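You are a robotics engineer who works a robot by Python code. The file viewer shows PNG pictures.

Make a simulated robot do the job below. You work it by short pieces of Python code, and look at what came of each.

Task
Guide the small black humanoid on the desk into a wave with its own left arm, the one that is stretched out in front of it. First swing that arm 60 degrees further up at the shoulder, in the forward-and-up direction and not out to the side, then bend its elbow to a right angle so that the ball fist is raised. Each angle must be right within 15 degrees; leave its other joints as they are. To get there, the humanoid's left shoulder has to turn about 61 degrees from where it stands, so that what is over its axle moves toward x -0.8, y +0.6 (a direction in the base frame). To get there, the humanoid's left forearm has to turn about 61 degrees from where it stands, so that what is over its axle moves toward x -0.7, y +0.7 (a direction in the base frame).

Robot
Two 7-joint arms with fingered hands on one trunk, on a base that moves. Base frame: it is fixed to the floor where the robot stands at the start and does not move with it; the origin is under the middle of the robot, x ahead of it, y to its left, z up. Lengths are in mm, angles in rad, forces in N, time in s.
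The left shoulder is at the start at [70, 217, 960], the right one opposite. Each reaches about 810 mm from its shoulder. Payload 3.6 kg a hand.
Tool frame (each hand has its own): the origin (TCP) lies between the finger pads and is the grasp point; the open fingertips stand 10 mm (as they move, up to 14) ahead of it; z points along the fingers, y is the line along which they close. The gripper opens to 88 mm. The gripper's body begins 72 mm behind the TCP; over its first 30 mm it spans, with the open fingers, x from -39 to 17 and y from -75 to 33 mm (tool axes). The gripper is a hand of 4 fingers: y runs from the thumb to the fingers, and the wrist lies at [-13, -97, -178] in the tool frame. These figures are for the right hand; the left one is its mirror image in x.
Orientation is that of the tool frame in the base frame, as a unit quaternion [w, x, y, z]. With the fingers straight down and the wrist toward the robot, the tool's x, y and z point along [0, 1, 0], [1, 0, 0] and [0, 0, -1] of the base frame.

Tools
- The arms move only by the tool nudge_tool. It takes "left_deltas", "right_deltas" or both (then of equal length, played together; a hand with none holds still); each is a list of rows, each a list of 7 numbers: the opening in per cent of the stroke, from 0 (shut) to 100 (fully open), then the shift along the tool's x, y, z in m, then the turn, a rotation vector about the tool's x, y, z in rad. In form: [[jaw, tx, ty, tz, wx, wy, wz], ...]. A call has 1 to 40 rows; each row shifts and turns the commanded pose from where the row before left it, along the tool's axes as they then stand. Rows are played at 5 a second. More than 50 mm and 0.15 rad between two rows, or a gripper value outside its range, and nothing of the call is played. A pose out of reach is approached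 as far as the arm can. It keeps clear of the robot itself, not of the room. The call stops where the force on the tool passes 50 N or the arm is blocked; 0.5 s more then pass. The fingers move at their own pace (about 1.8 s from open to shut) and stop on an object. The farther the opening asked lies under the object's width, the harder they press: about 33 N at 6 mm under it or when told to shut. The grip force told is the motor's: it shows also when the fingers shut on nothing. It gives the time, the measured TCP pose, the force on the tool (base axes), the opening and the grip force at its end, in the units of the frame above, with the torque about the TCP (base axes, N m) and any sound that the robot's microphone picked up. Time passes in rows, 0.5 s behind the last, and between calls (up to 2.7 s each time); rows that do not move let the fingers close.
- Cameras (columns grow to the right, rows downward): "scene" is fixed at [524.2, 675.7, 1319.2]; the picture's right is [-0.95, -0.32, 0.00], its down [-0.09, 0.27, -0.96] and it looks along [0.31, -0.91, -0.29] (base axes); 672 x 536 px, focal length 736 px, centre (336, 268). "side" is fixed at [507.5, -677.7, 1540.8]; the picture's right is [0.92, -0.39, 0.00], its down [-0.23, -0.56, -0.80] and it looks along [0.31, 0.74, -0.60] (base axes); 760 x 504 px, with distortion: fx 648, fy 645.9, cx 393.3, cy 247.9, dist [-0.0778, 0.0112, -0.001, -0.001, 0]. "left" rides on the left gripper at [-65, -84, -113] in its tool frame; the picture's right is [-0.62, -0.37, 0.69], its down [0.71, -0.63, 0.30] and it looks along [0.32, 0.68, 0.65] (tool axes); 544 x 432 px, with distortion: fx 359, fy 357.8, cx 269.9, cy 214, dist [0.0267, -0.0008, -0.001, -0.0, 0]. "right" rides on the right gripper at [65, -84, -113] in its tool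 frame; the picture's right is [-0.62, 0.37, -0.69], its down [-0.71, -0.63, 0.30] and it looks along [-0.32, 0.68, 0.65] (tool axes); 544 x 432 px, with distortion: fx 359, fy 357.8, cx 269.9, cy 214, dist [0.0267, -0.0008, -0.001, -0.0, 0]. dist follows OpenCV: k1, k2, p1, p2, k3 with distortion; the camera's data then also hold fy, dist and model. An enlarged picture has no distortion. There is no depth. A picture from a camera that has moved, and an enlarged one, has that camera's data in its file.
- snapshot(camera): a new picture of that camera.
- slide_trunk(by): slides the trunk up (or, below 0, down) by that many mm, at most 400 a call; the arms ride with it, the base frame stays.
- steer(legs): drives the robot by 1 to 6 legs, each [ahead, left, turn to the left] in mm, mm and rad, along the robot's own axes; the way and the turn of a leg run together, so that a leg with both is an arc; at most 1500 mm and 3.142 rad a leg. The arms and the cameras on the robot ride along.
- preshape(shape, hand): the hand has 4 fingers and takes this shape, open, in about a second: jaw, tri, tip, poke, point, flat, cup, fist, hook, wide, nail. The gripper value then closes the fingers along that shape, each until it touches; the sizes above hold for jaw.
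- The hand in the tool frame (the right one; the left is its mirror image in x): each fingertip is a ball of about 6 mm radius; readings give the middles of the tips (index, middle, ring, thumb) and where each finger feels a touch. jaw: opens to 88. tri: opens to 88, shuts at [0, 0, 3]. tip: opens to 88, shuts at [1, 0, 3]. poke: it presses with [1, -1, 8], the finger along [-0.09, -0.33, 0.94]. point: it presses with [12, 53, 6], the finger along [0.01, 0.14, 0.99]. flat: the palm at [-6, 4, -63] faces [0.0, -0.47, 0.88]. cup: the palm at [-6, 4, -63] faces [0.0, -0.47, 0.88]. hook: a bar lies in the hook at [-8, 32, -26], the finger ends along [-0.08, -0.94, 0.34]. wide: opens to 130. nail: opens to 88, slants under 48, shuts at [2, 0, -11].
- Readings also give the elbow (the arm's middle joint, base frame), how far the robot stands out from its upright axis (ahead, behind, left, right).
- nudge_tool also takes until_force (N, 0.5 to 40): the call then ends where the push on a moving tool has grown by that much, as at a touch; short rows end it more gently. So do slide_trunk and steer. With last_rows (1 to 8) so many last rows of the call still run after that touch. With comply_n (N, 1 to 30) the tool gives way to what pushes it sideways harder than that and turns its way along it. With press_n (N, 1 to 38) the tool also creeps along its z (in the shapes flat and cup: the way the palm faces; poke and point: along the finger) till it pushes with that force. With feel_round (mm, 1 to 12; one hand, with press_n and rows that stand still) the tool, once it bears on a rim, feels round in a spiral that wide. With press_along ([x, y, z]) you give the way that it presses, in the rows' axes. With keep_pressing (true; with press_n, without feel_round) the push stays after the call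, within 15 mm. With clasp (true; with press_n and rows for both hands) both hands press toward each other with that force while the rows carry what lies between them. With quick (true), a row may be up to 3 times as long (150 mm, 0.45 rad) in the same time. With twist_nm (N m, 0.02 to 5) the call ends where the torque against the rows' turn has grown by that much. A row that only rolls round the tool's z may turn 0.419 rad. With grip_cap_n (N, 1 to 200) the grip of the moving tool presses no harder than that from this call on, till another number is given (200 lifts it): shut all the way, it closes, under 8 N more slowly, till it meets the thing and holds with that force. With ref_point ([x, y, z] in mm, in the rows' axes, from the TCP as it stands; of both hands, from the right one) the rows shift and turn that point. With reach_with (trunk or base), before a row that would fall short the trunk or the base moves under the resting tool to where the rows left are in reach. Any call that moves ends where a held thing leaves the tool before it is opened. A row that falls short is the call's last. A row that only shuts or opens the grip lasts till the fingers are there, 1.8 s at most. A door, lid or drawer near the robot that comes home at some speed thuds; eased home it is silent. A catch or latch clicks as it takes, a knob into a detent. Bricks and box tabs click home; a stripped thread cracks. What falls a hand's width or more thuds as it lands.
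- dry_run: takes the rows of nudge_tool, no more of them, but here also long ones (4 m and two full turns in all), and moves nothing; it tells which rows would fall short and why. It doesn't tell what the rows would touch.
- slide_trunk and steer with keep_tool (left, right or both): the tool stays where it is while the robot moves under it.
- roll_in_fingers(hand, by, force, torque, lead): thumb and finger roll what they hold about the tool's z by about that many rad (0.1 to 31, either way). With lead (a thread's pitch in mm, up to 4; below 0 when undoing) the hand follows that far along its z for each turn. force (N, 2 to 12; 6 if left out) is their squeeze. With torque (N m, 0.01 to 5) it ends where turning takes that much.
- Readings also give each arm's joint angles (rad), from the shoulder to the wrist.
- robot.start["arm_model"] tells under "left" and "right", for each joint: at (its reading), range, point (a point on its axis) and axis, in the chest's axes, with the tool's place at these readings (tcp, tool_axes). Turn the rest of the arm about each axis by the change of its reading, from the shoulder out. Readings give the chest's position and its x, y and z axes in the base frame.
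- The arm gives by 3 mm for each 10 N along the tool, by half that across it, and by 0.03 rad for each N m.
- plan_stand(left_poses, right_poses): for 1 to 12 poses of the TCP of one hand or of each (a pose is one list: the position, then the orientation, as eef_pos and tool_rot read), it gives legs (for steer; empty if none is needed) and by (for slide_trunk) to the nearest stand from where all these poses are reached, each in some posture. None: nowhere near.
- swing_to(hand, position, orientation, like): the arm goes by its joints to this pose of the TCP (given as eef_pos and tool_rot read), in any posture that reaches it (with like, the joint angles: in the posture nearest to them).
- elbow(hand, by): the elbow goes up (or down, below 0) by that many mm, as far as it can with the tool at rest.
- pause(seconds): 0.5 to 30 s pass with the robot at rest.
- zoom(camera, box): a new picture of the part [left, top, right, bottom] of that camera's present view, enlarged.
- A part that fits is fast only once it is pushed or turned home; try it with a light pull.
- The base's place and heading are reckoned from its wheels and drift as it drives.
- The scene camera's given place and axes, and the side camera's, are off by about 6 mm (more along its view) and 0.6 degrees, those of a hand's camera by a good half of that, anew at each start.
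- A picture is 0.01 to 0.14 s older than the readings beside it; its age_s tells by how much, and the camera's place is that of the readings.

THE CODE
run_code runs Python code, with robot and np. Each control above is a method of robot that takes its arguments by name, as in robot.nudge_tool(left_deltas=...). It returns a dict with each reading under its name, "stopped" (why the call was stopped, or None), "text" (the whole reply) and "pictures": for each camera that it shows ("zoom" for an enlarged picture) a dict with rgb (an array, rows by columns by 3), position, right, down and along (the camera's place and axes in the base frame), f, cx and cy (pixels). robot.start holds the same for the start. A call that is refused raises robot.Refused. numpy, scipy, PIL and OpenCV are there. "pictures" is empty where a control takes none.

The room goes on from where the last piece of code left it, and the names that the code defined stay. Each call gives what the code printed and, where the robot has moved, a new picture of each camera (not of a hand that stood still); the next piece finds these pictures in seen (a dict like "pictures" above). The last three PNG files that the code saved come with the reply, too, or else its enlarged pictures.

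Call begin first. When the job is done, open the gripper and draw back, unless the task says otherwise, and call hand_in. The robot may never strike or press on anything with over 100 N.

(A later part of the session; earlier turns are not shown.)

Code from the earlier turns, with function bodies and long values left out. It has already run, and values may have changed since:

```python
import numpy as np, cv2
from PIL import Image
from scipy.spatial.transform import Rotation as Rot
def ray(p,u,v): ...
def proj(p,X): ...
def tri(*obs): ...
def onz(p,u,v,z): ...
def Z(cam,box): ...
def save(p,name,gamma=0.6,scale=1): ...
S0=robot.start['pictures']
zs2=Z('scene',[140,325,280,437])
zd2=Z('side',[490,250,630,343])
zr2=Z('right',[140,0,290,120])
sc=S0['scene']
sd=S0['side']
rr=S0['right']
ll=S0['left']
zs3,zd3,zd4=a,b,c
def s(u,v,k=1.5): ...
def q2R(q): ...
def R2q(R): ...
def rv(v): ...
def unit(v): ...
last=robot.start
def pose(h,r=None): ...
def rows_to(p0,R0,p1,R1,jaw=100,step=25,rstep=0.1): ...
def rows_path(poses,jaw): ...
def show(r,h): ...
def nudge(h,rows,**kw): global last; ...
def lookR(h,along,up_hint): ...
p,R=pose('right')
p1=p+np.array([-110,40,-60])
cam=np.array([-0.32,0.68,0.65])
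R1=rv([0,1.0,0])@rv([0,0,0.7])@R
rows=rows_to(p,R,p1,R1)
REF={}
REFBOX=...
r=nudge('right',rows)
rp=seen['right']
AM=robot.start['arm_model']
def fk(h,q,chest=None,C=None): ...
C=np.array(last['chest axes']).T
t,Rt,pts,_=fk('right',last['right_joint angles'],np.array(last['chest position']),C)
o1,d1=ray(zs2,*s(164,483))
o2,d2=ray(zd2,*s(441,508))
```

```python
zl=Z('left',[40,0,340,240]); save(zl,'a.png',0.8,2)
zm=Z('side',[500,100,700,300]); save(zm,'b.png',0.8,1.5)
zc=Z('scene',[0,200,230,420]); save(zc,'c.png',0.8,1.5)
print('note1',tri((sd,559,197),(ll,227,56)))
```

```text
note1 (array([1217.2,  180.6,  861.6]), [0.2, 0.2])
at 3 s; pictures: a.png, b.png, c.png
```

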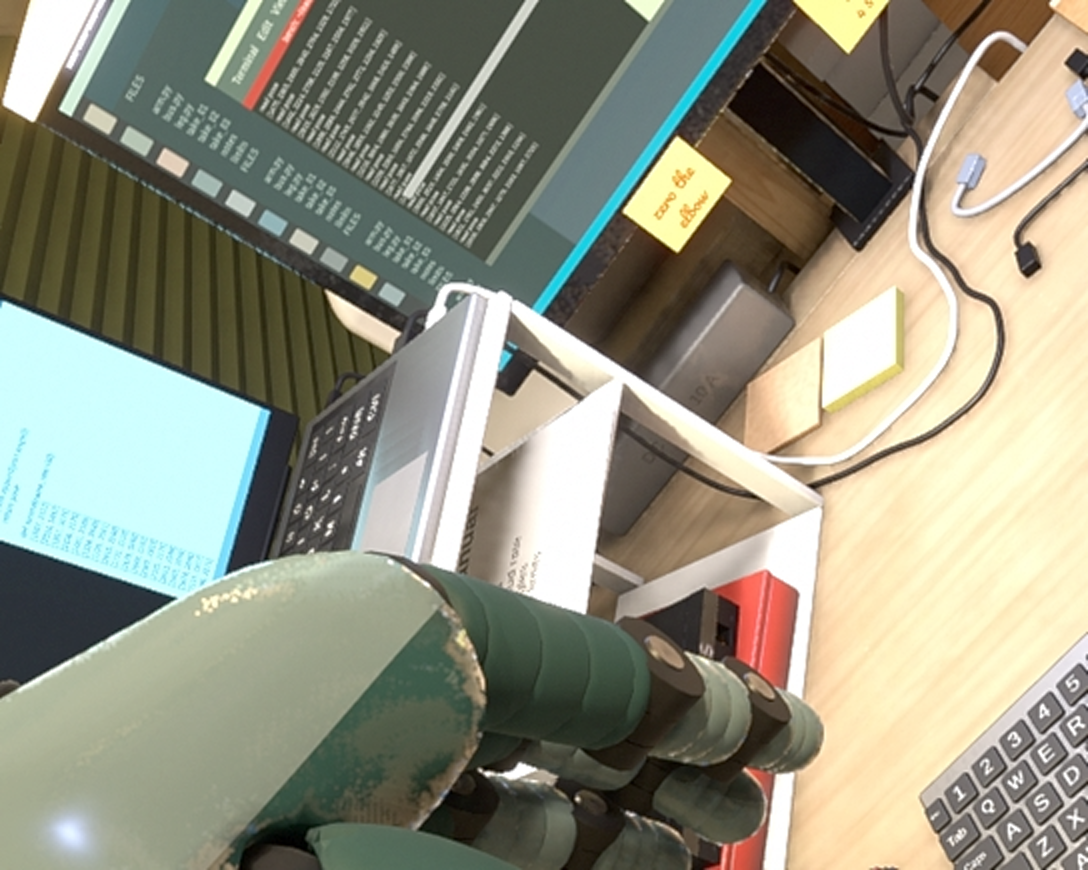

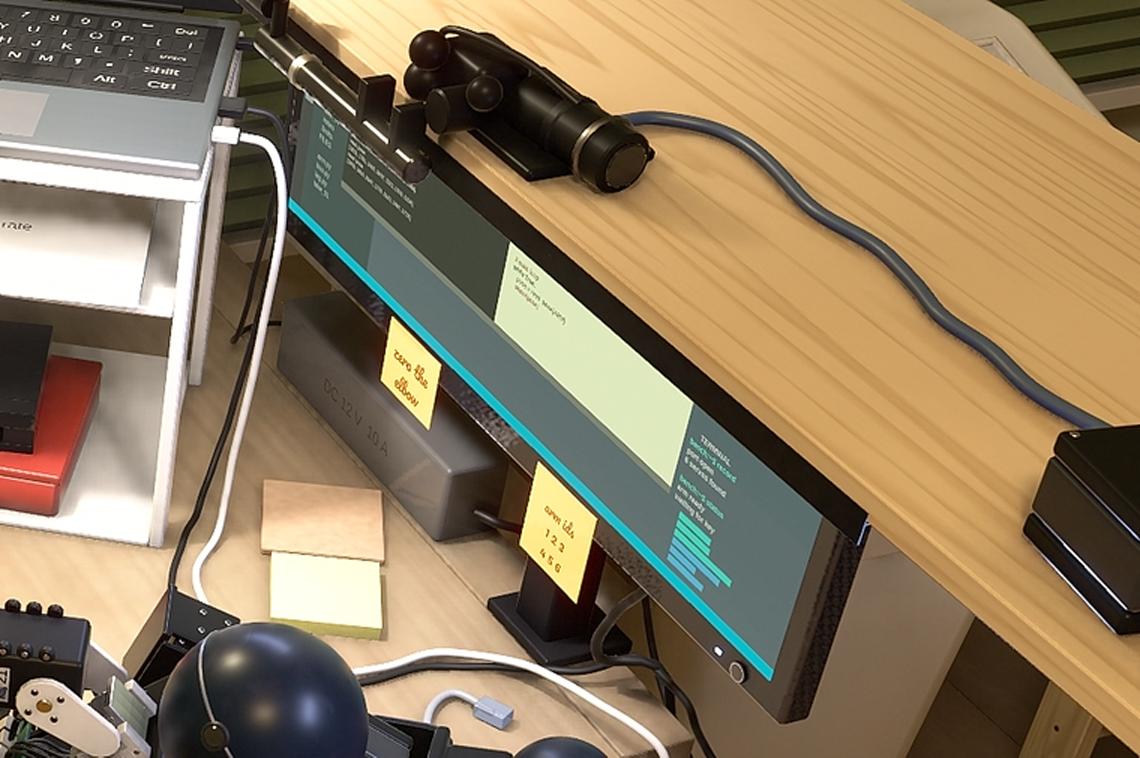

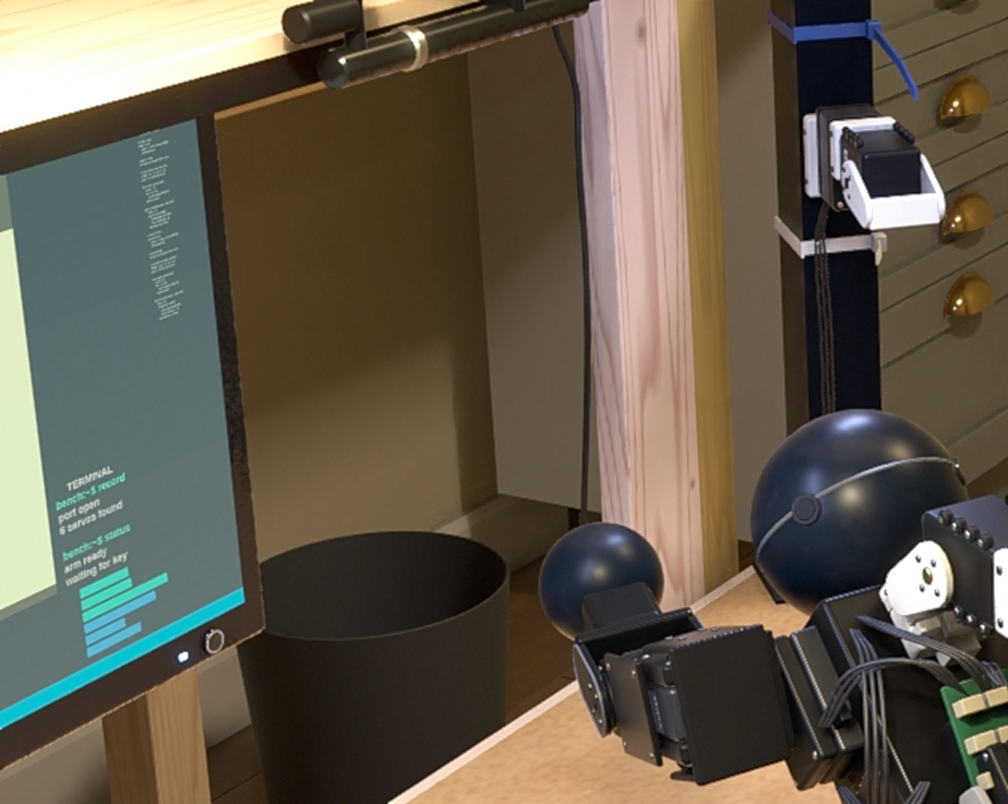

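```python
print('TERMINAL',tri((zm,*s(716,449)),(zc,*s(90,478))),'corner',tri((zm,*s(771,680)),(zc,*s(244,602))))
print('stand top',tri((zm,*s(200,183)),(zl,*s(505,297,2))),'foot',tri((zm,*s(160,545)),(zl,*s(821,500,2))))
print('strip end',tri((zm,*s(862,543)),(zs3,*s(703,161))))
print('servo on hanging bar',tri((sc,246,259),(rr,384,121)))
zw=np.array([0,0,1.])
def azv(a): a=np.radians(a); return np.array([np.cos(a),np.sin(a),0])
H={'S':np.array([944,-39,919.]),'l':azv(55.5),'E':np.array([1003,-99,886.]),'e':azv(45),'B':np.array([1057,-151.7,898.6])}
def arm_state(a,b,H=H):
    Ra=rv(-H['l']*np.radians(a)); Rb=rv(-H['e']*np.radians(b))
    E=H['S']+Ra@(H['E']-H['S']); B=E+Ra@Rb@(H['B']-H['E'])
    return E,B,Ra@Rb
for ab in [(0,0),(30,0),(61,0),(61,30),(61,61)]: print(ab,[x.round() for x in arm_state(*ab)[:2]])
def sd_box(P,c,R,h):
    q=np.abs((P-c)@R)-h
    return np.linalg.norm(np.maximum(q,0),axis=-1)+np.minimum(q.max(-1),0)
def sd_cap(P,a,b,r):
    t=np.clip(((P-a)@(b-a))/((b-a)@(b-a)+1e-9),0,1)
    return np.linalg.norm(P-a-t[:,None]*(b-a),axis=1)-r
Rd=rv([0,0,np.radians(-4.6)])
def env(P):
    d={}
    d['monitor']=sd_box(P,np.array([1228,130,1000.]),Rd,np.array([15,250,140.]))
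    d['shelf']=sd_box(P,np.array([1120,-100,1148.]),Rd,np.array([132,370,15.]))
    d['rod']=sd_cap(P,np.array([1005,55,1147.]),np.array([995,-75,1147.]),11)
    d['post']=sd_box(P,np.array([775,-17,900.]),rv([0,0,np.radians(-35)]),np.array([17,17,197.]))
    d['stand']=sd_box(P,np.array([1024+62,341+85,850.]),rv([0,0,np.radians(-36)]),np.array([135,110,140.]))
    d['desk']=np.where(P[:,0]>560,P[:,2]-740,999)
    d['head']=np.linalg.norm(P-np.array([931,-122,955.]),axis=1)-43
    d['torso']=sd_cap(P,np.array([895,-100,915.]),np.array([830,-55,850.]),62)
    d['mount']=sd_cap(P,np.array([790,-28,950.]),np.array([865,-80,950.]),28)
    return d
# hand spheres in left tool frame (x,y,z,r)
HS=np.array([[-65,-84,-113,24],[-40,-80,-135,18],[13,-97,-178,55],[13,-64,-134,45],[11,-40,-100,34],[11,-15,-80,30],[11,10,-65,28],[-4,35,-45,13],[23,35,-45,13],[0,-45,-55,16],[0,-48,-28,11],[-4,50,-20,10],[23,50,-20,10]],float)
def hand_clear(p,R,ab=None):
    P=p+HS[:,:3]@R.T; d=env(P)
    if ab is not None:
        E,B,_=arm_state(*ab)
        d['upper']=sd_cap(P,H['S'],E,27); d['fore']=sd_cap(P,E,E+(B-E)*0.35,25)
    return {k:float((v-HS[:,3]).min()) for k,v in d.items()}
def grasp_R(ab,tilt,roll,dip=0):
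    # tool z ~ -e tilted toward the forearm's direction; roll>0 leads the forearm's turn
    _,_,Rf=arm_state(*ab)
    e=H['e'];fa=unit(H['B']-H['E']);fa=unit(fa-e*(fa@e));u=np.cross(fa,e)
    z=-e;y=-u;R=np.stack([np.cross(y,z),y,z],1)
    R=rv(u*np.radians(tilt))@R
    R=R@rv([np.radians(dip),0,0])
    return Rf@rv(-e*np.radians(roll))@R
for tilt in (10,20,30):
  for roll in (-10,10,25):
    out=[]
    for ab in [(0,0),(20,0),(40,0),(61,0),(61,30),(61,61)]:
        R=grasp_R(ab,tilt,roll);B=arm_state(*ab)[1]
        c=hand_clear(B+R@[0,0,6],R,ab);k=min(c,key=c.get);out.append(f'{k}:{c[k]:.0f}')
    print(tilt,roll,out,(B+R@[13,-97,-178]).round())
```

```text
TERMINAL (array([1199. ,  -48.9,  962.2]), [1.2, 1.2]) corner (array([1194.5, -115.7,  886.2]), [1.1, 1.1])
stand top (array([1127.3,  260.4,  947.5]), [2.9, 2.9]) foot (array([1128.5,  260.6,  717.4]), [0.4, 0.4])
strip end (array([ 992.5, -295.7, 1139.3]), [0.1, 0.1])
servo on hanging bar (array([1071.1, -450.7,  966.6]), [2.8, 2.8])
(0, 0) [array([1003.,  -99.,  886.]), array([1057., -152.,  899.])]
(30, 0) [array([1007., -102.,  932.]), array([1048., -146.,  980.])]
(61, 0) [array([992., -91., 975.]), array([1005., -116., 1046.])]
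(61, 30) [array([992., -91., 975.]), array([ 974.,  -91., 1050.])]
(61, 61) [array([992., -91., 975.]), array([ 948.,  -66., 1032.])]
10 -10 ['monitor:-2', 'fore:10', 'shelf:-2', 'shelf:-36', 'shelf:5', 'fore:10'] [1019.  115.  974.]
10 10 ['fore:13', 'fore:13', 'shelf:9', 'shelf:-14', 'fore:13', 'fore:13'] [1046.   96.  958.]
10 25 ['fore:16', 'fore:16', 'fore:16', 'shelf:7', 'fore:16', 'fore:16'] [1068.   79.  955.]
20 -10 ['fore:2', 'fore:2', 'fore:2', 'shelf:-19', 'fore:2', 'fore:2'] [1027.  101.  947.]
20 10 ['fore:5', 'fore:5', 'fore:5', 'shelf:5', 'fore:5', 'fore:5'] [1059.   76.  938.]
20 25 ['fore:10', 'fore:10', 'fore:10', 'fore:10', 'fore:10', 'fore:10'] [1083.   55.  941.]
30 -10 ['fore:-6', 'fore:-6', 'fore:-6', 'fore:-6', 'fore:-6', 'fore:-6'] [1030.   83.  922.]
30 10 ['fore:-2', 'fore:-2', 'fore:-2', 'fore:-2', 'fore:-2', 'fore:-2'] [1068.   53.  919.]
30 25 ['fore:3', 'fore:3', 'fore:3', 'fore:3', 'fore:3', 'fore:3'] [1094.   29.  928.]
at 3 s; pictures: none, as the robot has not moved
```

```python
ABS=[(0,0),(20,0),(40,0),(61,0),(61,20),(61,40),(61,61)]
res=[]
for tilt in (0,10,20,30):
  for roll in (0,10,20,30,40):
    for dip in (-30,-20,-10,0,10,20,30):
      best=(999,'')
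      env_min=(999,'')
      for ab in ABS:
        R=grasp_R(ab,tilt,roll,dip);B=arm_state(*ab)[1]
        c=hand_clear(B+R@[0,0,6],R,ab)
        own=min(c.pop('fore'),c.pop('upper'));k=min(c,key=c.get)
        env_min=min(env_min,(round(c[k]),k+str(ab)));best=min(best,(round(own),''))
      res.append((min(env_min[0],best[0]*2+10),tilt,roll,dip,env_min,best[0]))
res.sort(reverse=True)
for x in res[:30]: print(x)
```

```text
(32, 20, 30, 10, (33, 'shelf(61, 0)'), 11)
(32, 20, 30, 0, (34, 'shelf(61, 0)'), 11)
(29, 30, 20, 20, (29, 'monitor(61, 61)'), 10)
(26, 10, 40, 0, (30, 'shelf(61, 0)'), 8)
(24, 30, 30, 10, (34, 'monitor(61, 61)'), 7)
(24, 20, 30, -10, (34, 'head(61, 61)'), 7)
(24, 0, 40, -10, (28, 'shelf(40, 0)'), 7)
(23, 30, 10, 30, (23, 'monitor(61, 61)'), 8)
(23, 10, 30, -20, (23, 'shelf(40, 0)'), 8)
(22, 20, 40, 10, (31, 'shelf(61, 40)'), 6)
(21, 20, 20, 10, (21, 'shelf(61, 0)'), 11)
(21, 10, 40, 10, (21, 'monitor(0, 0)'), 10)
(20, 30, 30, 20, (20, 'monitor(61, 61)'), 7)
(20, 30, 30, 0, (37, 'head(61, 61)'), 5)
(20, 30, 20, 10, (42, 'shelf(61, 40)'), 5)
(20, 20, 40, 0, (32, 'shelf(61, 40)'), 5)
(20, 20, 20, 20, (20, 'monitor(0, 0)'), 15)
(20, 10, 40, -10, (32, 'head(61, 61)'), 5)
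(20, 10, 30, -10, (20, 'shelf(61, 0)'), 11)
(19, 20, 20, 0, (19, 'shelf(61, 0)'), 8)
(18, 30, 10, 20, (32, 'monitor(0, 0)'), 4)
(18, 0, 40, -20, (24, 'head(61, 61)'), 4)
(16, 20, 40, -10, (30, 'head(61, 61)'), 3)
(16, 20, 30, 20, (16, 'monitor(20, 0)'), 12)
(16, 20, 20, -10, (16, 'shelf(61, 0)'), 5)
(15, 30, 20, 30, (15, 'monitor(61, 40)'), 11)
(14, 30, 0, 30, (23, 'monitor(0, 0)'), 2)
(14, 20, 30, -20, (26, 'torso(61, 61)'), 2)
(14, 20, 20, -20, (19, 'shelf(40, 0)'), 2)
(14, 20, 10, 20, (14, 'monitor(0, 0)'), 10)
at 3 s; pictures: none, as the robot has not moved
```

```python
from scipy.optimize import least_squares
def ik(h,p,R,q0,chest,C,wq=0.5,qref=None):
    lo,hi=np.array(AM[h]['range']).T
    qref=q0 if qref is None else qref
    def f(q):
        t,Rt,_,_=fk(h,q,chest,C)
        return np.concatenate([t-p,200*Rot.from_matrix(Rt@R.T).as_rotvec(),wq*(q-qref)])
    sol=least_squares(f,np.clip(q0,lo+1e-3,hi-1e-3),bounds=(lo,hi),max_nfev=60)
    return sol.x,float(np.linalg.norm(sol.fun[:6]))
def arm_clear(h,q,chest,C):
    _,_,pts,_=fk(h,q,chest,C)
    P=np.concatenate([np.linspace(pts[1],pts[3],6),np.linspace(pts[3],pts[5],9)])
    d=env(P);c={k:float(v.min()-55) for k,v in d.items()};k=min(c,key=c.get);return k,round(c[k]),pts[3].round()
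def margin(h,q):
    lo,hi=np.array(AM[h]['range']).T; m=np.minimum(q-lo,hi-q); return round(float(m.min()),2),int(m.argmin())+1
G=(20,28,5)
path=[]
for ab in ABS:
    R=grasp_R(ab,*G);B=arm_state(*ab)[1];path.append((B+R@[0,0,6],R))
    print(ab,path[-1][0].round(),(path[-1][0]+R@[13,-97,-178]).round(),(R@[0,.6,.8]).round(2))
print(robot.plan_stand(left_poses=[[*map(float,p),*R2q(R)] for p,R in path])['text'])
rng=np.random.default_rng(0)
lo,hi=np.array(AM['left']['range']).T
import time;t0=time.time()
for base in [(360,60,-50,960),(380,0,-40,960),(380,80,-60,1050)]:
    chest=np.array([base[0],base[1],base[3]],float);C=rv([0,0,np.radians(base[2])])
    sols=[]
    for i in range(8):
        q,e=ik('left',*path[0],rng.uniform(lo,hi),chest,C,wq=1,qref=(lo+hi)/2)
        if e<3 and not any(np.abs(q-s_).max()<0.3 for s_ in sols): sols.append(q)
    print(base,len(sols))
    for q in sols:
        print('  start',q.round(2));out=[]
        for p,R in path:
            q,e=ik('left',p,R,q,chest,C);out.append((round(e),margin('left',q),arm_clear('left',q,chest,C)[:2]))
        print('   ',out,q.round(2))
print(time.time()-t0)
```

```text
(0, 0) [1054. -157.  900.] [1097.   41.  919.] [-0.17 -0.95 -0.24]
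(20, 0) [1051. -155.  955.] [1093.   44.  946.] [-0.13 -0.99 -0.09]
(40, 0) [1034. -143. 1006.] [1082.   52.  970.] [-0.12 -0.99  0.07]
(61, 0) [1001. -120. 1047.] [1063.   64.  989.] [-0.17 -0.96  0.23]
(61, 20) [ 980. -103. 1052.] [1070.   62.  975.] [-0.3  -0.88  0.37]
(61, 40) [ 960.  -86. 1046.] [1080.   56.  964.] [-0.46 -0.77  0.45]
(61, 61) [ 943.  -69. 1032.] [1092.   47.  957.] [-0.63 -0.63  0.46]
legs: [[450.0, -75.0, 0.0], [0.0, 0.0, -0.524]]
by: 0.0
(360, 60, -50, 960) 2
  start [ 0.65  0.78  0.11  1.14 -1.35  1.4  -1.76]
    [(0, (0.6, 6), ('desk', 28)), (0, (0.66, 6), ('desk', 29)), (0, (0.69, 6), ('desk', 24)), (0, (0.49, 7), ('desk', 13)), (0, (0.16, 7), ('desk', 9)), (8, (0.0, 7), ('post', -53)), (54, (0.0, 6), ('post', -58))] [ 1.01  0.12  0.96  1.42 -1.36  2.01 -3.  ]
  start [ 0.66  0.98 -0.18  1.14 -1.03  1.24 -1.83]
    [(0, (0.76, 6), ('monitor', 53)), (0, (0.82, 6), ('desk', 55)), (0, (0.67, 7), ('desk', 46)), (0, (0.41, 7), ('desk', 30)), (0, (0.07, 7), ('desk', 17)), (8, (0.0, 7), ('post', -53)), (54, (0.0, 6), ('post', -58))] [ 1.01  0.12  0.96  1.42 -1.36  2.01 -3.  ]
(380, 0, -40, 960) 3
  start [ 0.71  0.76 -0.08  1.18  1.89 -1.39  1.37]
    [(0, (0.61, 6), ('desk', 30)), (0, (0.67, 6), ('desk', 30)), (0, (0.7, 6), ('desk', 24)), (0, (0.7, 6), ('desk', 13)), (0, (0.58, 6), ('desk', 6)), (0, (0.41, 6), ('desk', 7)), (0, (0.2, 6), ('torso', 12))] [ 0.84  0.38  0.42  1.23  2.27 -1.81 -0.28]
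  start [ 0.84  1.01 -0.53  1.18 -0.84  1.2  -1.89]
    [(0, (0.81, 6), ('monitor', 53)), (0, (0.85, 7), ('monitor', 58)), (0, (0.59, 7), ('desk', 65)), (0, (0.32, 7), ('desk', 48)), (0, (0.0, 7), ('desk', 29)), (0, (0.0, 7), ('torso', -62)), (46, (0.0, 6), ('post', -67))] [ 0.99  0.02  0.86  1.43 -1.29  2.01 -3.  ]
  start [ 0.74  0.49  0.27  1.18  1.5  -1.62  1.4 ]
    [(0, (0.38, 6), ('desk', 7)), (0, (0.45, 6), ('desk', 12)), (0, (0.48, 6), ('desk', 12)), (0, (0.48, 6), ('desk', 8)), (0, (0.39, 6), ('torso', -1)), (0, (0.25, 6), ('torso', -15)), (0, (0.06, 6), ('torso', -27))] [ 0.94  0.22  0.64  1.23  2.04 -1.94 -0.19]
(380, 80, -60, 1050) 2
  start [ 0.4   0.51  0.72  1.27  1.41 -1.61  1.27]
    [(0, (0.4, 6), ('torso', 34)), (0, (0.44, 6), ('torso', 27)), (0, (0.45, 6), ('torso', 19)), (0, (0.42, 6), ('post', 10)), (0, (0.32, 6), ('post', -7)), (0, (0.16, 6), ('post', -20)), (0, (0.0, 6), ('torso', -17))] [ 0.64  0.34  0.95  1.36  2.06 -2.01 -0.3 ]
  start [-0.02  1.14  0.14  1.27 -0.72  1.05 -2.08]
    [(0, (0.92, 7), ('monitor', 53)), (0, (0.68, 7), ('monitor', 58)), (0, (0.44, 7), ('monitor', 70)), (0, (0.19, 7), ('desk', 83)), (0, (0.0, 7), ('desk', 46)), (18, (0.0, 7), ('post', -60)), (69, (0.0, 6), ('post', -47))] [ 0.71  0.17  1.12  1.59 -1.2   2.01 -3.  ]
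11.799604415893555
at 3 s; pictures: scene, side
```

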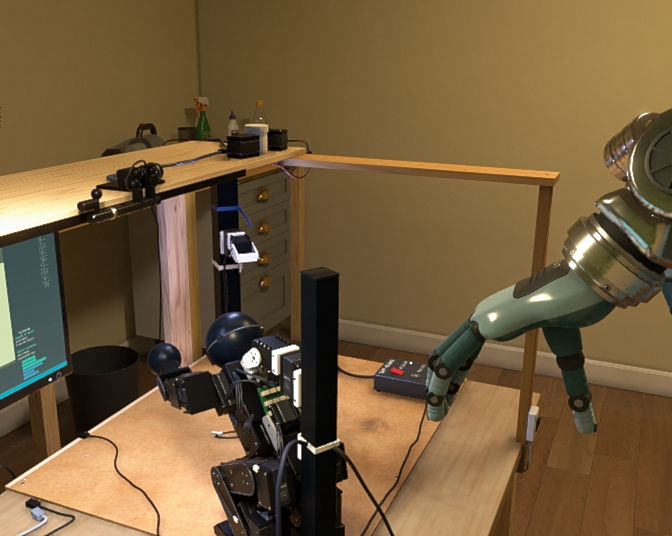

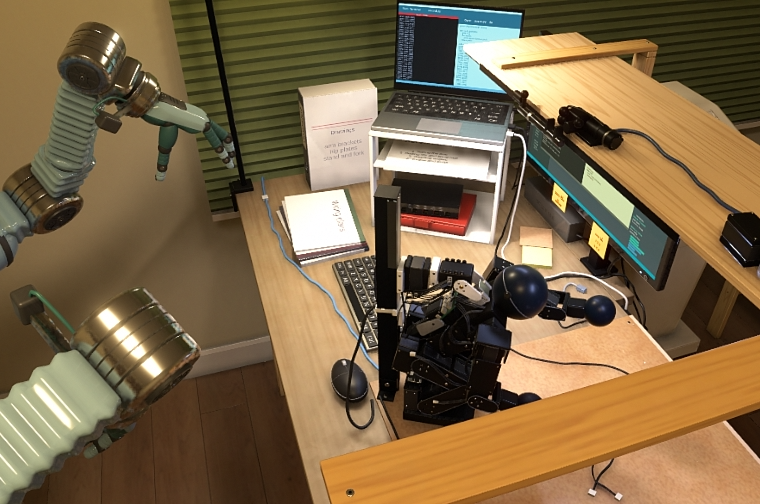

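```python
CAMP={'left':np.array([-65,-84,-113.]),'right':np.array([65,-84,-113.])}
CAMA={'left':unit([0.3236,0.6847,0.6532]),'right':unit([-0.3236,0.6847,0.6532])}
def look_pose(h,cpos,target,Rref,spin=0):
    d=unit(np.array(target,float)-cpos);a=Rref@CAMA[h]
    ax=np.cross(a,d);ang=np.arctan2(np.linalg.norm(ax),a@d)
    R=rv(d*np.radians(spin))@rv(unit(ax)*ang)@Rref
    return np.array(cpos,float)-R@CAMP[h],R
chestF=np.array([380,70,960.]);CF=rv([0,0,np.radians(-50)])
Rg=grasp_R((0,0),*G)
pT,RT=look_pose('left',np.array([860,250,1200.]),[1000,-90,920],rv([0,0,np.radians(35)])@grasp_R((0,0),20,0,5))
print(pT.round(),(pT+RT@[13,-97,-178]).round(),RT.round(2),hand_clear(pT,RT))
pT0=pT-[380,70,0]
p,R=pose('left')
rows=rows_to(p,R,pT0,RT)
print(len(rows),robot.dry_run(left_deltas=rows)['text'])
q=np.array(last['left_joint angles'])
for k in np.linspace(0,1,6):
    pk=p+(pT0-p)*k;Rk=R@rv(Rot.from_matrix(R.T@RT).as_rotvec()*k)
    q,e=ik('left',pk,Rk,q,np.array([0,0,960.]),np.eye(3));print(q.round(2),round(e,1),fk('left',q,np.array([0,0,960.]),np.eye(3))[2][[3,5]].round().tolist())
for hd in (-15,-30,-50):
    Ck=rv([0,0,np.radians(hd)]);q,e=ik('left',pT0,RT,q,np.array([0,0,960.]),Ck);print(hd,q.round(2),round(e,1),fk('left',q,np.array([0,0,960.]),Ck)[2][3].round())
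```

```text
[ 890.  119. 1123.] [ 765.  273. 1168.] [[-0.8   0.44  0.4 ]
 [-0.45 -0.01 -0.89]
 [-0.38 -0.9   0.21]] {'monitor': 295.53896625363365, 'shelf': 104.95628535022767, 'rod': 126.17423089858826, 'post': 153.33448503026182, 'stand': 216.9746031772034, 'desk': 314.74365165498534, 'head': 221.88131955035465, 'torso': 198.96527349494204, 'mount': 176.3269576856334}
23 every row is in reach
left fingertips at the last pose, as now bent (base frame): [[536.0, 49.0, 1081.0], [526.0, 42.0, 1075.0], [513.0, 38.0, 1069.0], [489.0, 49.0, 1168.0]]
[ 1.62  0.51 -0.67  1.47  0.93 -2.01  0.57] 0.0 [[319.0, 337.0, 994.0], [458.0, 195.0, 1250.0]]
[ 1.63  0.5  -0.64  1.4   1.13 -2.01  0.99] 0.0 [[319.0, 336.0, 999.0], [466.0, 213.0, 1260.0]]
[ 1.54  0.47 -0.49  1.44  1.22 -2.    1.42] 0.0 [[324.0, 331.0, 977.0], [463.0, 231.0, 1252.0]]
[ 1.39  0.43 -0.34  1.58  1.27 -1.92  1.87] 0.0 [[326.0, 325.0, 941.0], [447.0, 239.0, 1229.0]]
[ 1.23  0.36 -0.22  1.78  1.22 -1.81  2.33] 0.0 [[326.0, 309.0, 899.0], [420.0, 231.0, 1199.0]]
[ 1.09  0.25 -0.18  1.99  1.05 -1.69  2.79] 0.0 [[322.0, 280.0, 860.0], [386.0, 203.0, 1168.0]]
-15 [ 0.99  0.43  0.1   2.17  1.08 -1.87  2.85] 0.0 [373. 246. 847.]
-30 [ 0.88  0.66  0.44  2.29  1.21 -2.01  2.92] 0.0 [415. 219. 846.]
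-50 [ 0.27  1.03  1.3   2.32  1.55 -2.01  2.96] 0.0 [430. 218. 848.]
at 3 s; pictures: scene, side
```

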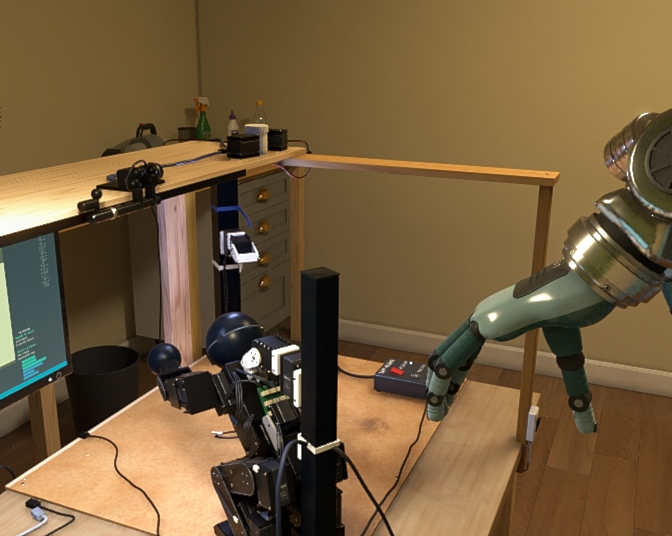

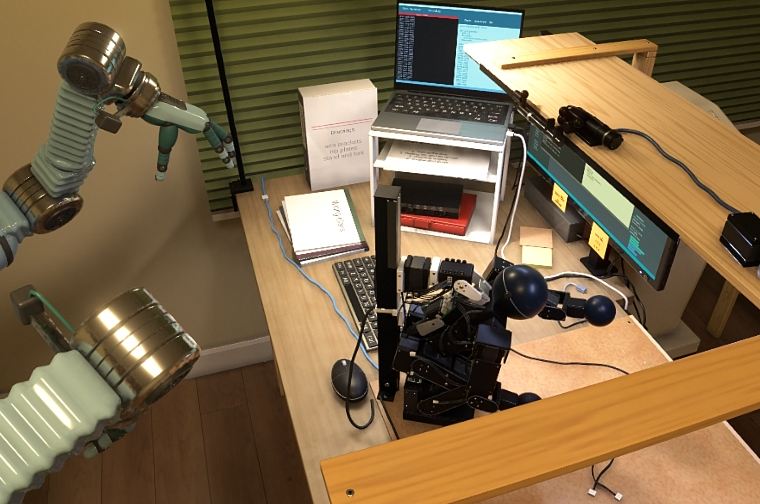

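```python
pT0=np.array([600,130,1140.])
rows=rows_to(p,R,pT0,RT)
print(robot.dry_run(left_deltas=rows)['text'])
r=nudge('left',rows);show(r,'left')
last=robot.steer(legs=[[0,0,float(np.radians(-50))]],keep_tool='left');show(last,'left');show(last,'right')
```

```text
every row is in reach
left fingertips at the last pose, as now bent (base frame): [[626.0, 130.0, 1098.0], [616.0, 122.0, 1092.0], [603.0, 119.0, 1086.0], [579.0, 129.0, 1185.0]]
t 8.1 stopped None
  left eef_pos [600.7, 131.2, 1140.4]
  left tool_rot [-0.313, 0.006, -0.629, 0.712]
  left force [-0.2, 0.5, 0.4]
  left moment [0.0, 0.0, 0.01]
  left finger_gap 87.7
  left grasp_force 0.0
  left joint angles [1.333, 0.637, -0.436, 1.548, 1.475, -1.361, 2.546]
  left elbow [302.1, 373.3, 929.5]
  base [-3.2, 0.5, -0.002] chest [0.3, 0.4, 956.0] out [636.0, 322.0, 447.0, 494.0]
t 16.0 stopped None
  left eef_pos [602.7, 115.4, 1141.8]
  left tool_rot [-0.304, -0.003, -0.63, 0.715]
  left force [-0.1, -0.3, -0.3]
  left moment [-0.04, 0.02, 0.0]
  left finger_gap 87.6
  left grasp_force 0.1
  left joint angles [0.291, 1.133, 1.326, 1.878, 1.428, -2.012, 2.581]
  left elbow [438.1, 219.3, 869.6]
  base [2.0, 1.1, -0.896] chest [-0.1, -0.9, 956.1] out [522.0, 332.0, 625.0, 493.0]
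t 16.0 stopped None
  right eef_pos [33.6, -416.5, 1053.3]
  right tool_rot [-0.482, 0.678, 0.555, 0.005]
  right force [-0.1, 0.4, -0.3]
  right moment [0.04, -0.01, -0.01]
  right finger_gap 87.5
  right grasp_force 0.0
  right joint angles [-0.429, 2.265, 0.768, 1.536, -0.328, 1.969, -3.004]
  right elbow [-220.4, -392.0, 1121.2]
  base [2.0, 1.1, -0.896] chest [-0.1, -0.9, 956.1] out [522.0, 332.0, 625.0, 493.0]
at 16 s; pictures: scene, right, left, side
```

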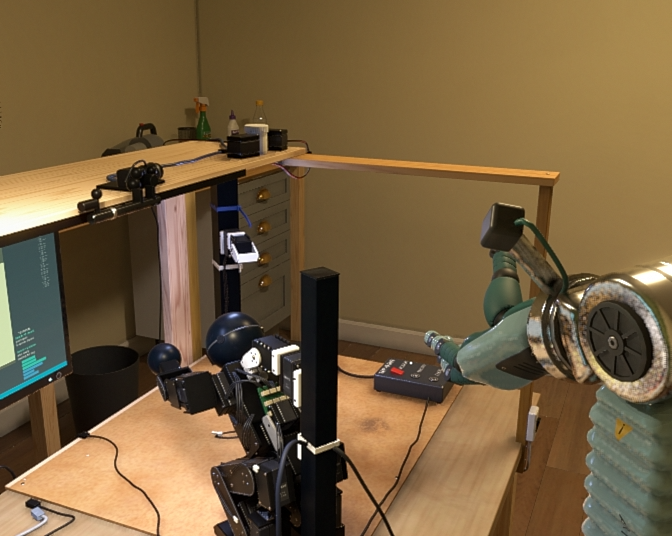

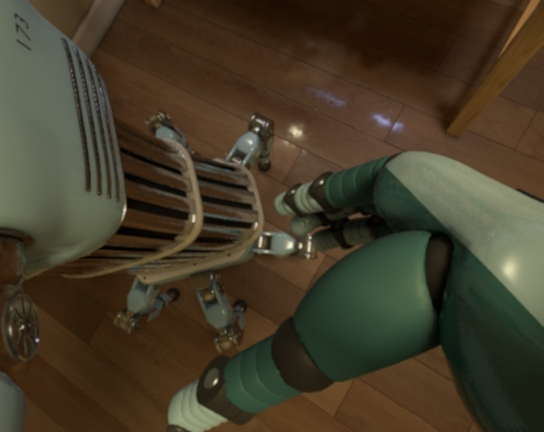

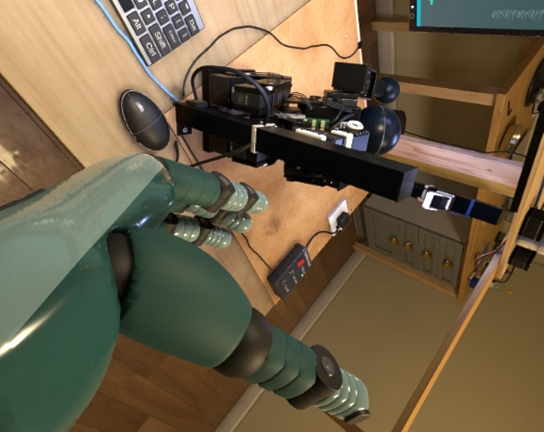

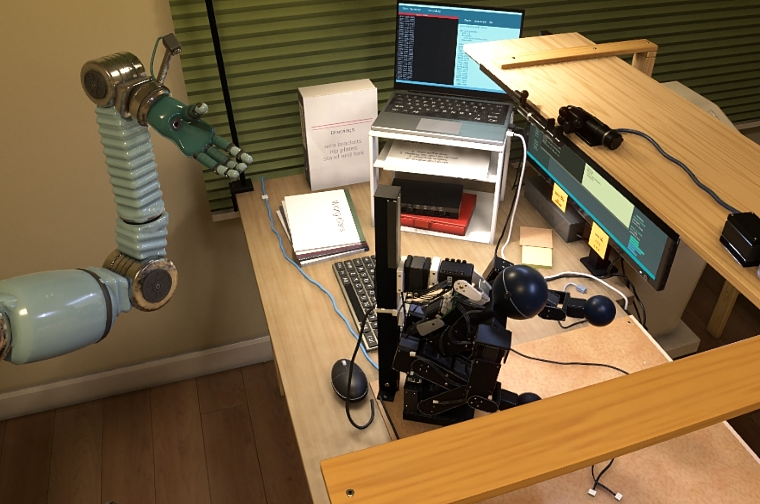

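```python
last=robot.elbow(hand='left',by=130);show(last,'left')
def chestnow():
    return np.array(last['chest position'],float),np.array(last['chest axes'],float).T
print(fk('left',last['left_joint angles'],*chestnow())[2].round())
```

```text
t 18.6 stopped None
  left eef_pos [602.4, 115.3, 1140.2]
  left tool_rot [-0.303, -0.002, -0.63, 0.715]
  left force [0.3, 0.2, 1.2]
  left moment [-0.01, 0.01, -0.02]
  left finger_gap 87.6
  left grasp_force 0.0
  left joint angles [-1.058, 0.984, 2.152, 1.887, 1.92, -1.461, 2.522]
  left elbow [329.1, 327.0, 904.6]
  base [2.0, 1.1, -0.896] chest [0.6, -0.8, 958.4] out [522.0, 332.0, 626.0, 494.0]
[[ 161.   37.  958.]
 [ 214.   80.  958.]
 [ 243.  154.  936.]
 [ 328.  329.  907.]
 [ 388.  328.  996.]
 [ 483.  272. 1185.]
 [ 514.  231. 1165.]]
at 19 s; pictures: scene, side
```

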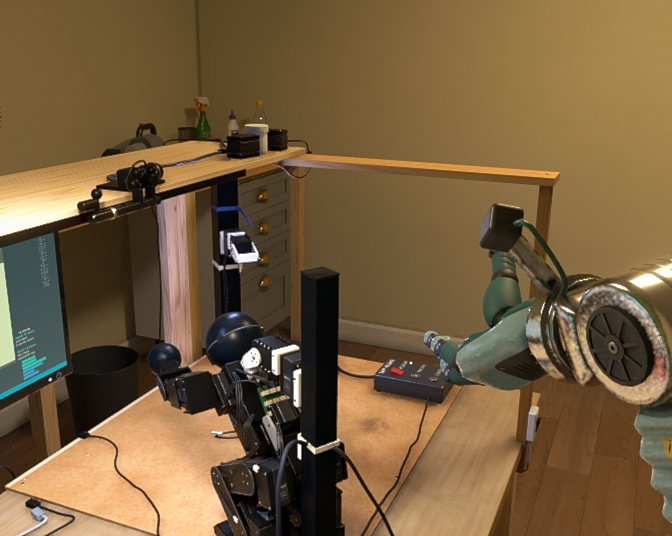

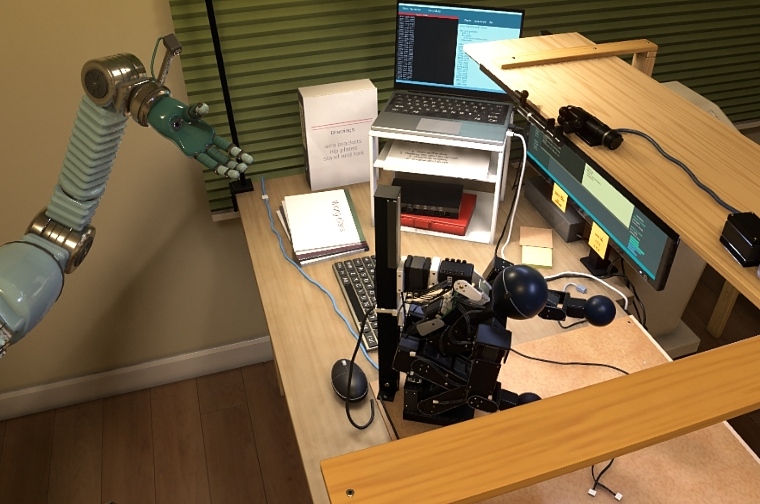

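```python
last=robot.steer(legs=[[0,0,0.19]],keep_tool='left')
p,R=pose('left')
r=nudge('left',rows_to(p,R,np.array([530,140,1110.]),R));show(r,'left')
def drive_to(x,y,**kw):
    global last
    bx,by,hd=last['robot x, y, heading']
    d=rv([0,0,-hd])@np.array([x-bx,y-by,0])
    last=robot.steer(legs=[[float(d[0]),float(d[1]),0]],**kw);return last
r=drive_to(270,50);show(r,'left')
```

```text
t 22.4 stopped None
  left eef_pos [530.6, 138.1, 1111.3]
  left tool_rot [-0.307, 0.001, -0.63, 0.714]
  left force [0.6, 0.4, 0.5]
  left moment [0.0, 0.01, -0.01]
  left finger_gap 87.6
  left grasp_force 0.0
  left joint angles [-0.806, 0.983, 1.92, 2.136, 1.953, -1.452, 2.616]
  left elbow [274.1, 374.1, 871.6]
  base [-2.2, -2.9, -0.704] chest [-0.3, 0.1, 955.7] out [522.0, 336.0, 557.0, 495.0]
t 25.6 stopped None
  left eef_pos [807.1, 193.7, 1111.2]
  left tool_rot [-0.306, -0.001, -0.63, 0.714]
  left force [0.1, 0.5, 1.1]
  left moment [0.03, 0.01, -0.02]
  left finger_gap 87.6
  left grasp_force 0.1
  left joint angles [-0.806, 0.983, 1.92, 2.133, 1.955, -1.454, 2.615]
  left elbow [550.3, 428.2, 873.0]
  base [276.2, 50.5, -0.703] chest [276.3, 55.4, 954.9] out [521.0, 319.0, 558.0, 495.0]
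at 26 s; pictures: scene, right, left, side
```

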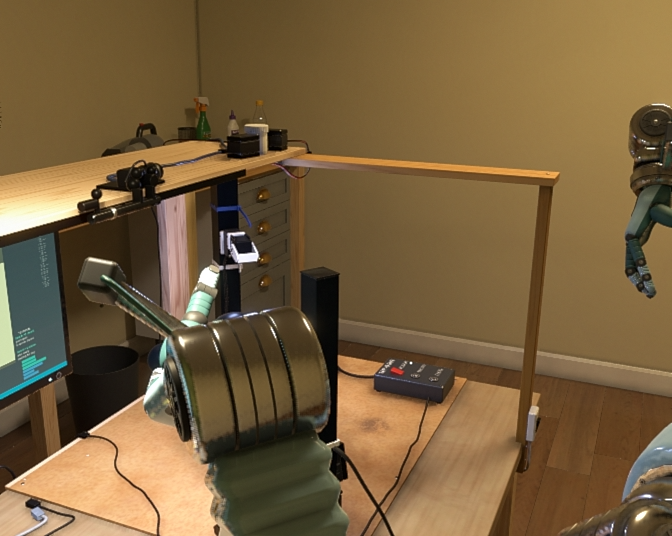

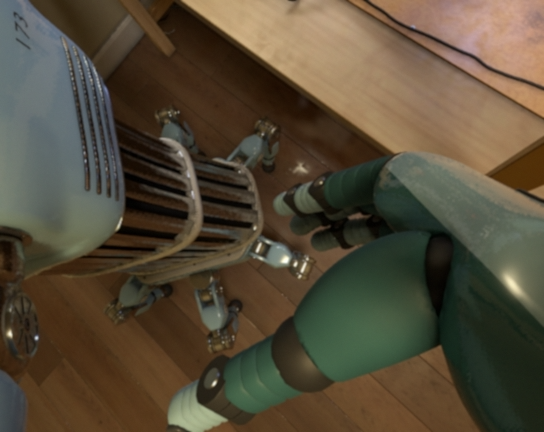

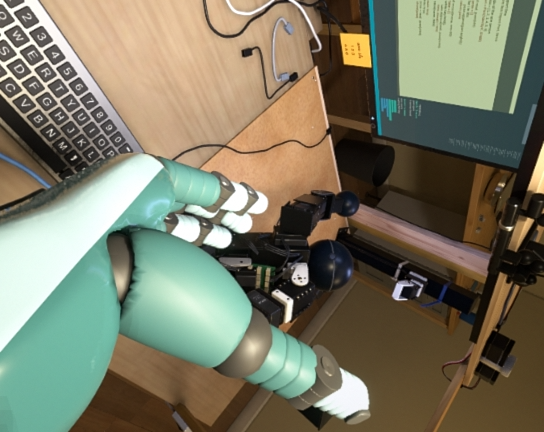

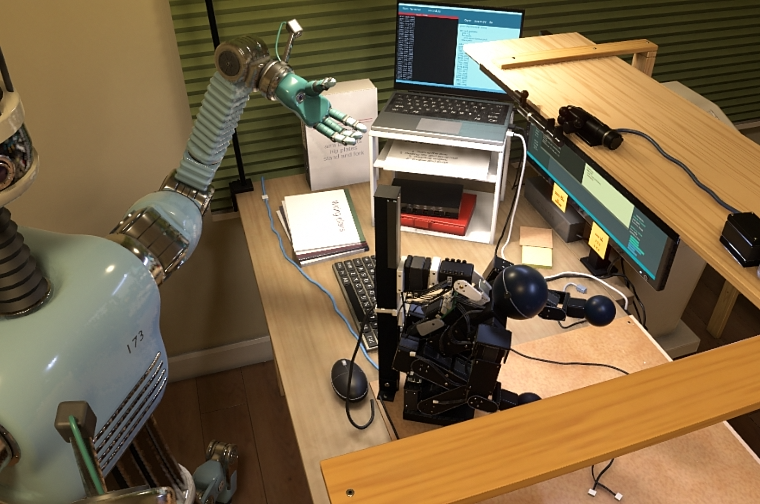

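```python
r=drive_to(378,55,until_force=15);show(r,'left');show(r,'right')
V=[]
def view(name,center=None,half=110,cam='left',k=1.5,gamma=0.55):
    p=robot.snapshot(camera=cam)['pictures'][cam]
    c=proj(p,center if center is not None else [1000,-95,905])
    w,h=p['rgb'].shape[1],p['rgb'].shape[0]
    hx=half;hy=half*h/w
    cx=np.clip(c[0],hx,w-hx);cy=np.clip(c[1],hy,h-hy)
    z=Z(cam,[int(cx-hx),int(cy-hy),int(cx+hx),int(cy+hy)])
    save(z,name,gamma,k);return z
v1=view('a.png',half=75,k=2)
```

```text
t 30.2 stopped None
  left eef_pos [909.6, 197.7, 1111.5]
  left tool_rot [-0.304, -0.001, -0.631, 0.714]
  left force [0.8, 0.0, 0.7]
  left moment [0.02, 0.0, 0.0]
  left finger_gap 87.6
  left grasp_force 0.0
  left joint angles [-0.806, 0.983, 1.92, 2.133, 1.955, -1.454, 2.615]
  left elbow [654.9, 432.1, 870.9]
  base [381.2, 59.5, -0.702] chest [379.4, 58.2, 955.2] out [520.0, 318.0, 557.0, 497.0]
t 30.2 stopped None
  right eef_pos [491.8, -345.8, 1054.0]
  right tool_rot [-0.479, 0.622, 0.618, -0.039]
  right force [-2.3, 0.2, -0.3]
  right moment [0.0, -0.18, -0.16]
  right finger_gap 87.5
  right grasp_force 0.0
  right joint angles [-0.44, 2.246, 0.789, 1.541, -0.34, 1.969, -2.991]
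  right elbow [237.6, -369.0, 1118.4]
  base [381.2, 59.5, -0.702] chest [379.4, 58.2, 955.2] out [520.0, 318.0, 557.0, 497.0]
at 30 s; pictures: scene, right, left, side, a.png
```

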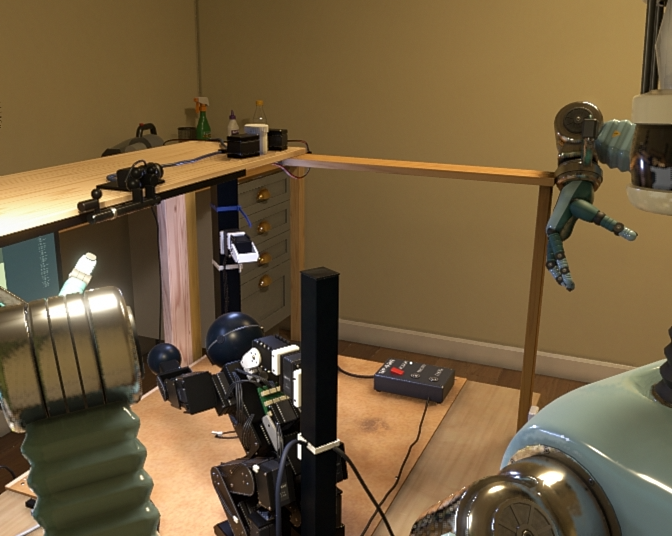

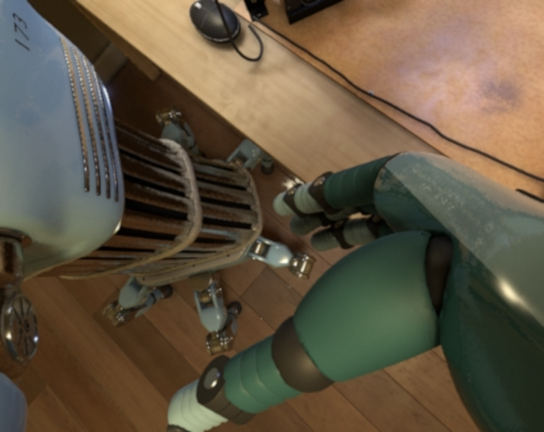

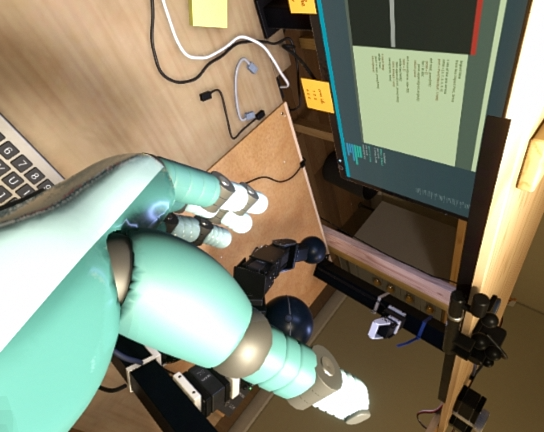

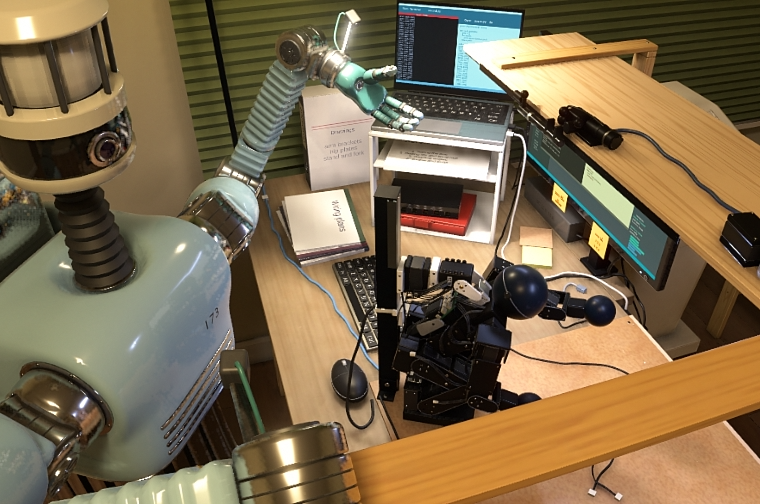

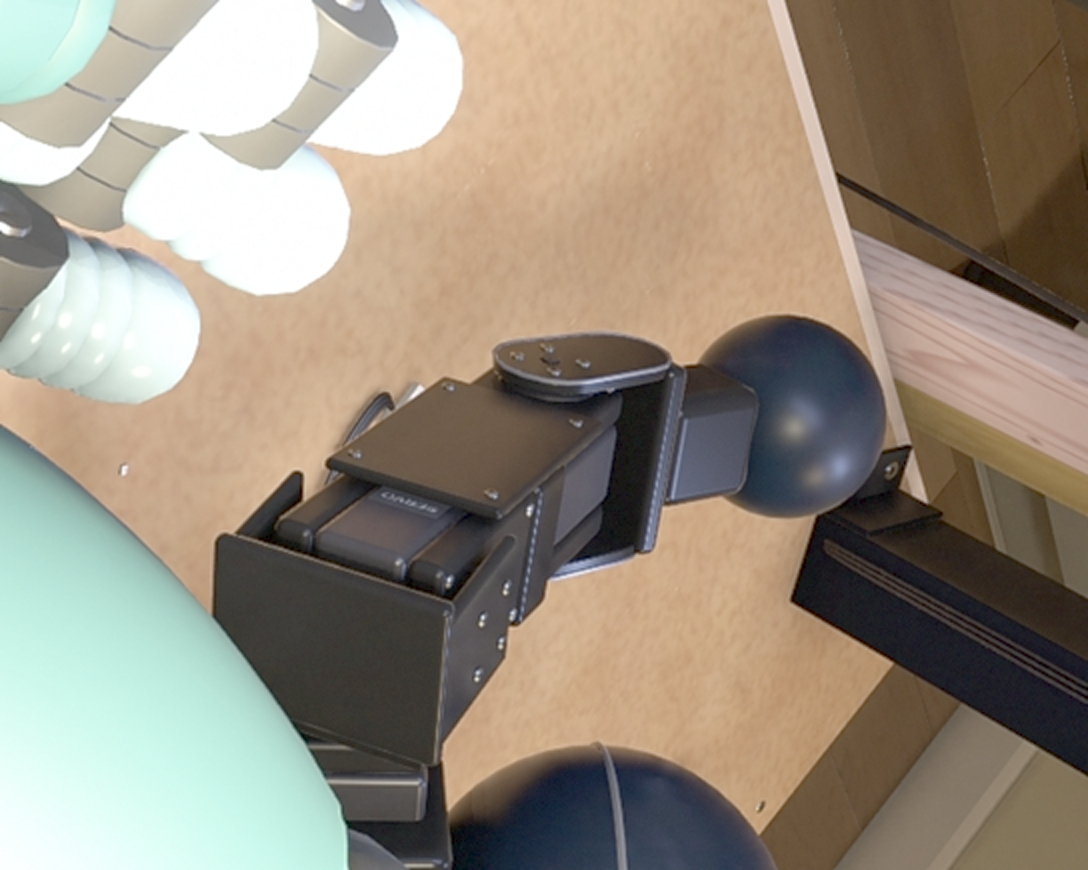

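```python
a=Z('scene',[500,90,660,230]);save(a,'a.png',0.8,1)
p,R=pose('right')
rows=rows_to(p,R,p+np.array([-90,10,0]),R,step=15)
r=nudge('right',rows+[[100,0,0,0,0,0,0]]*3);show(r,'right')
b=Z('scene',[500,90,660,230]);save(b,'b.png',0.8,1)
n=robot.snapshot(camera='scene')['pictures']['scene']['rgb']
d=np.abs(n.astype(int)-S0['scene']['rgb'].astype(int)).max(-1)
Image.fromarray(np.clip(d*4,0,255).astype(np.uint8)).save('c.png')
```

```text
t 31.8 stopped None
  right eef_pos [421.7, -333.6, 1052.4]
  right tool_rot [-0.479, 0.621, 0.619, -0.04]
  right force [-0.6, -0.3, 0.6]
  right moment [-0.01, 0.01, 0.0]
  right finger_gap 87.5
  right grasp_force 0.1
  right joint angles [-0.079, 2.112, 0.496, 1.742, -0.328, 2.012, -3.004]
  right elbow [173.5, -355.3, 1108.1]
  base [381.2, 59.5, -0.702] chest [379.9, 57.8, 956.3] out [460.0, 318.0, 557.0, 523.0]
at 32 s; pictures: scene, right, side, a.png, b.png, c.png
```

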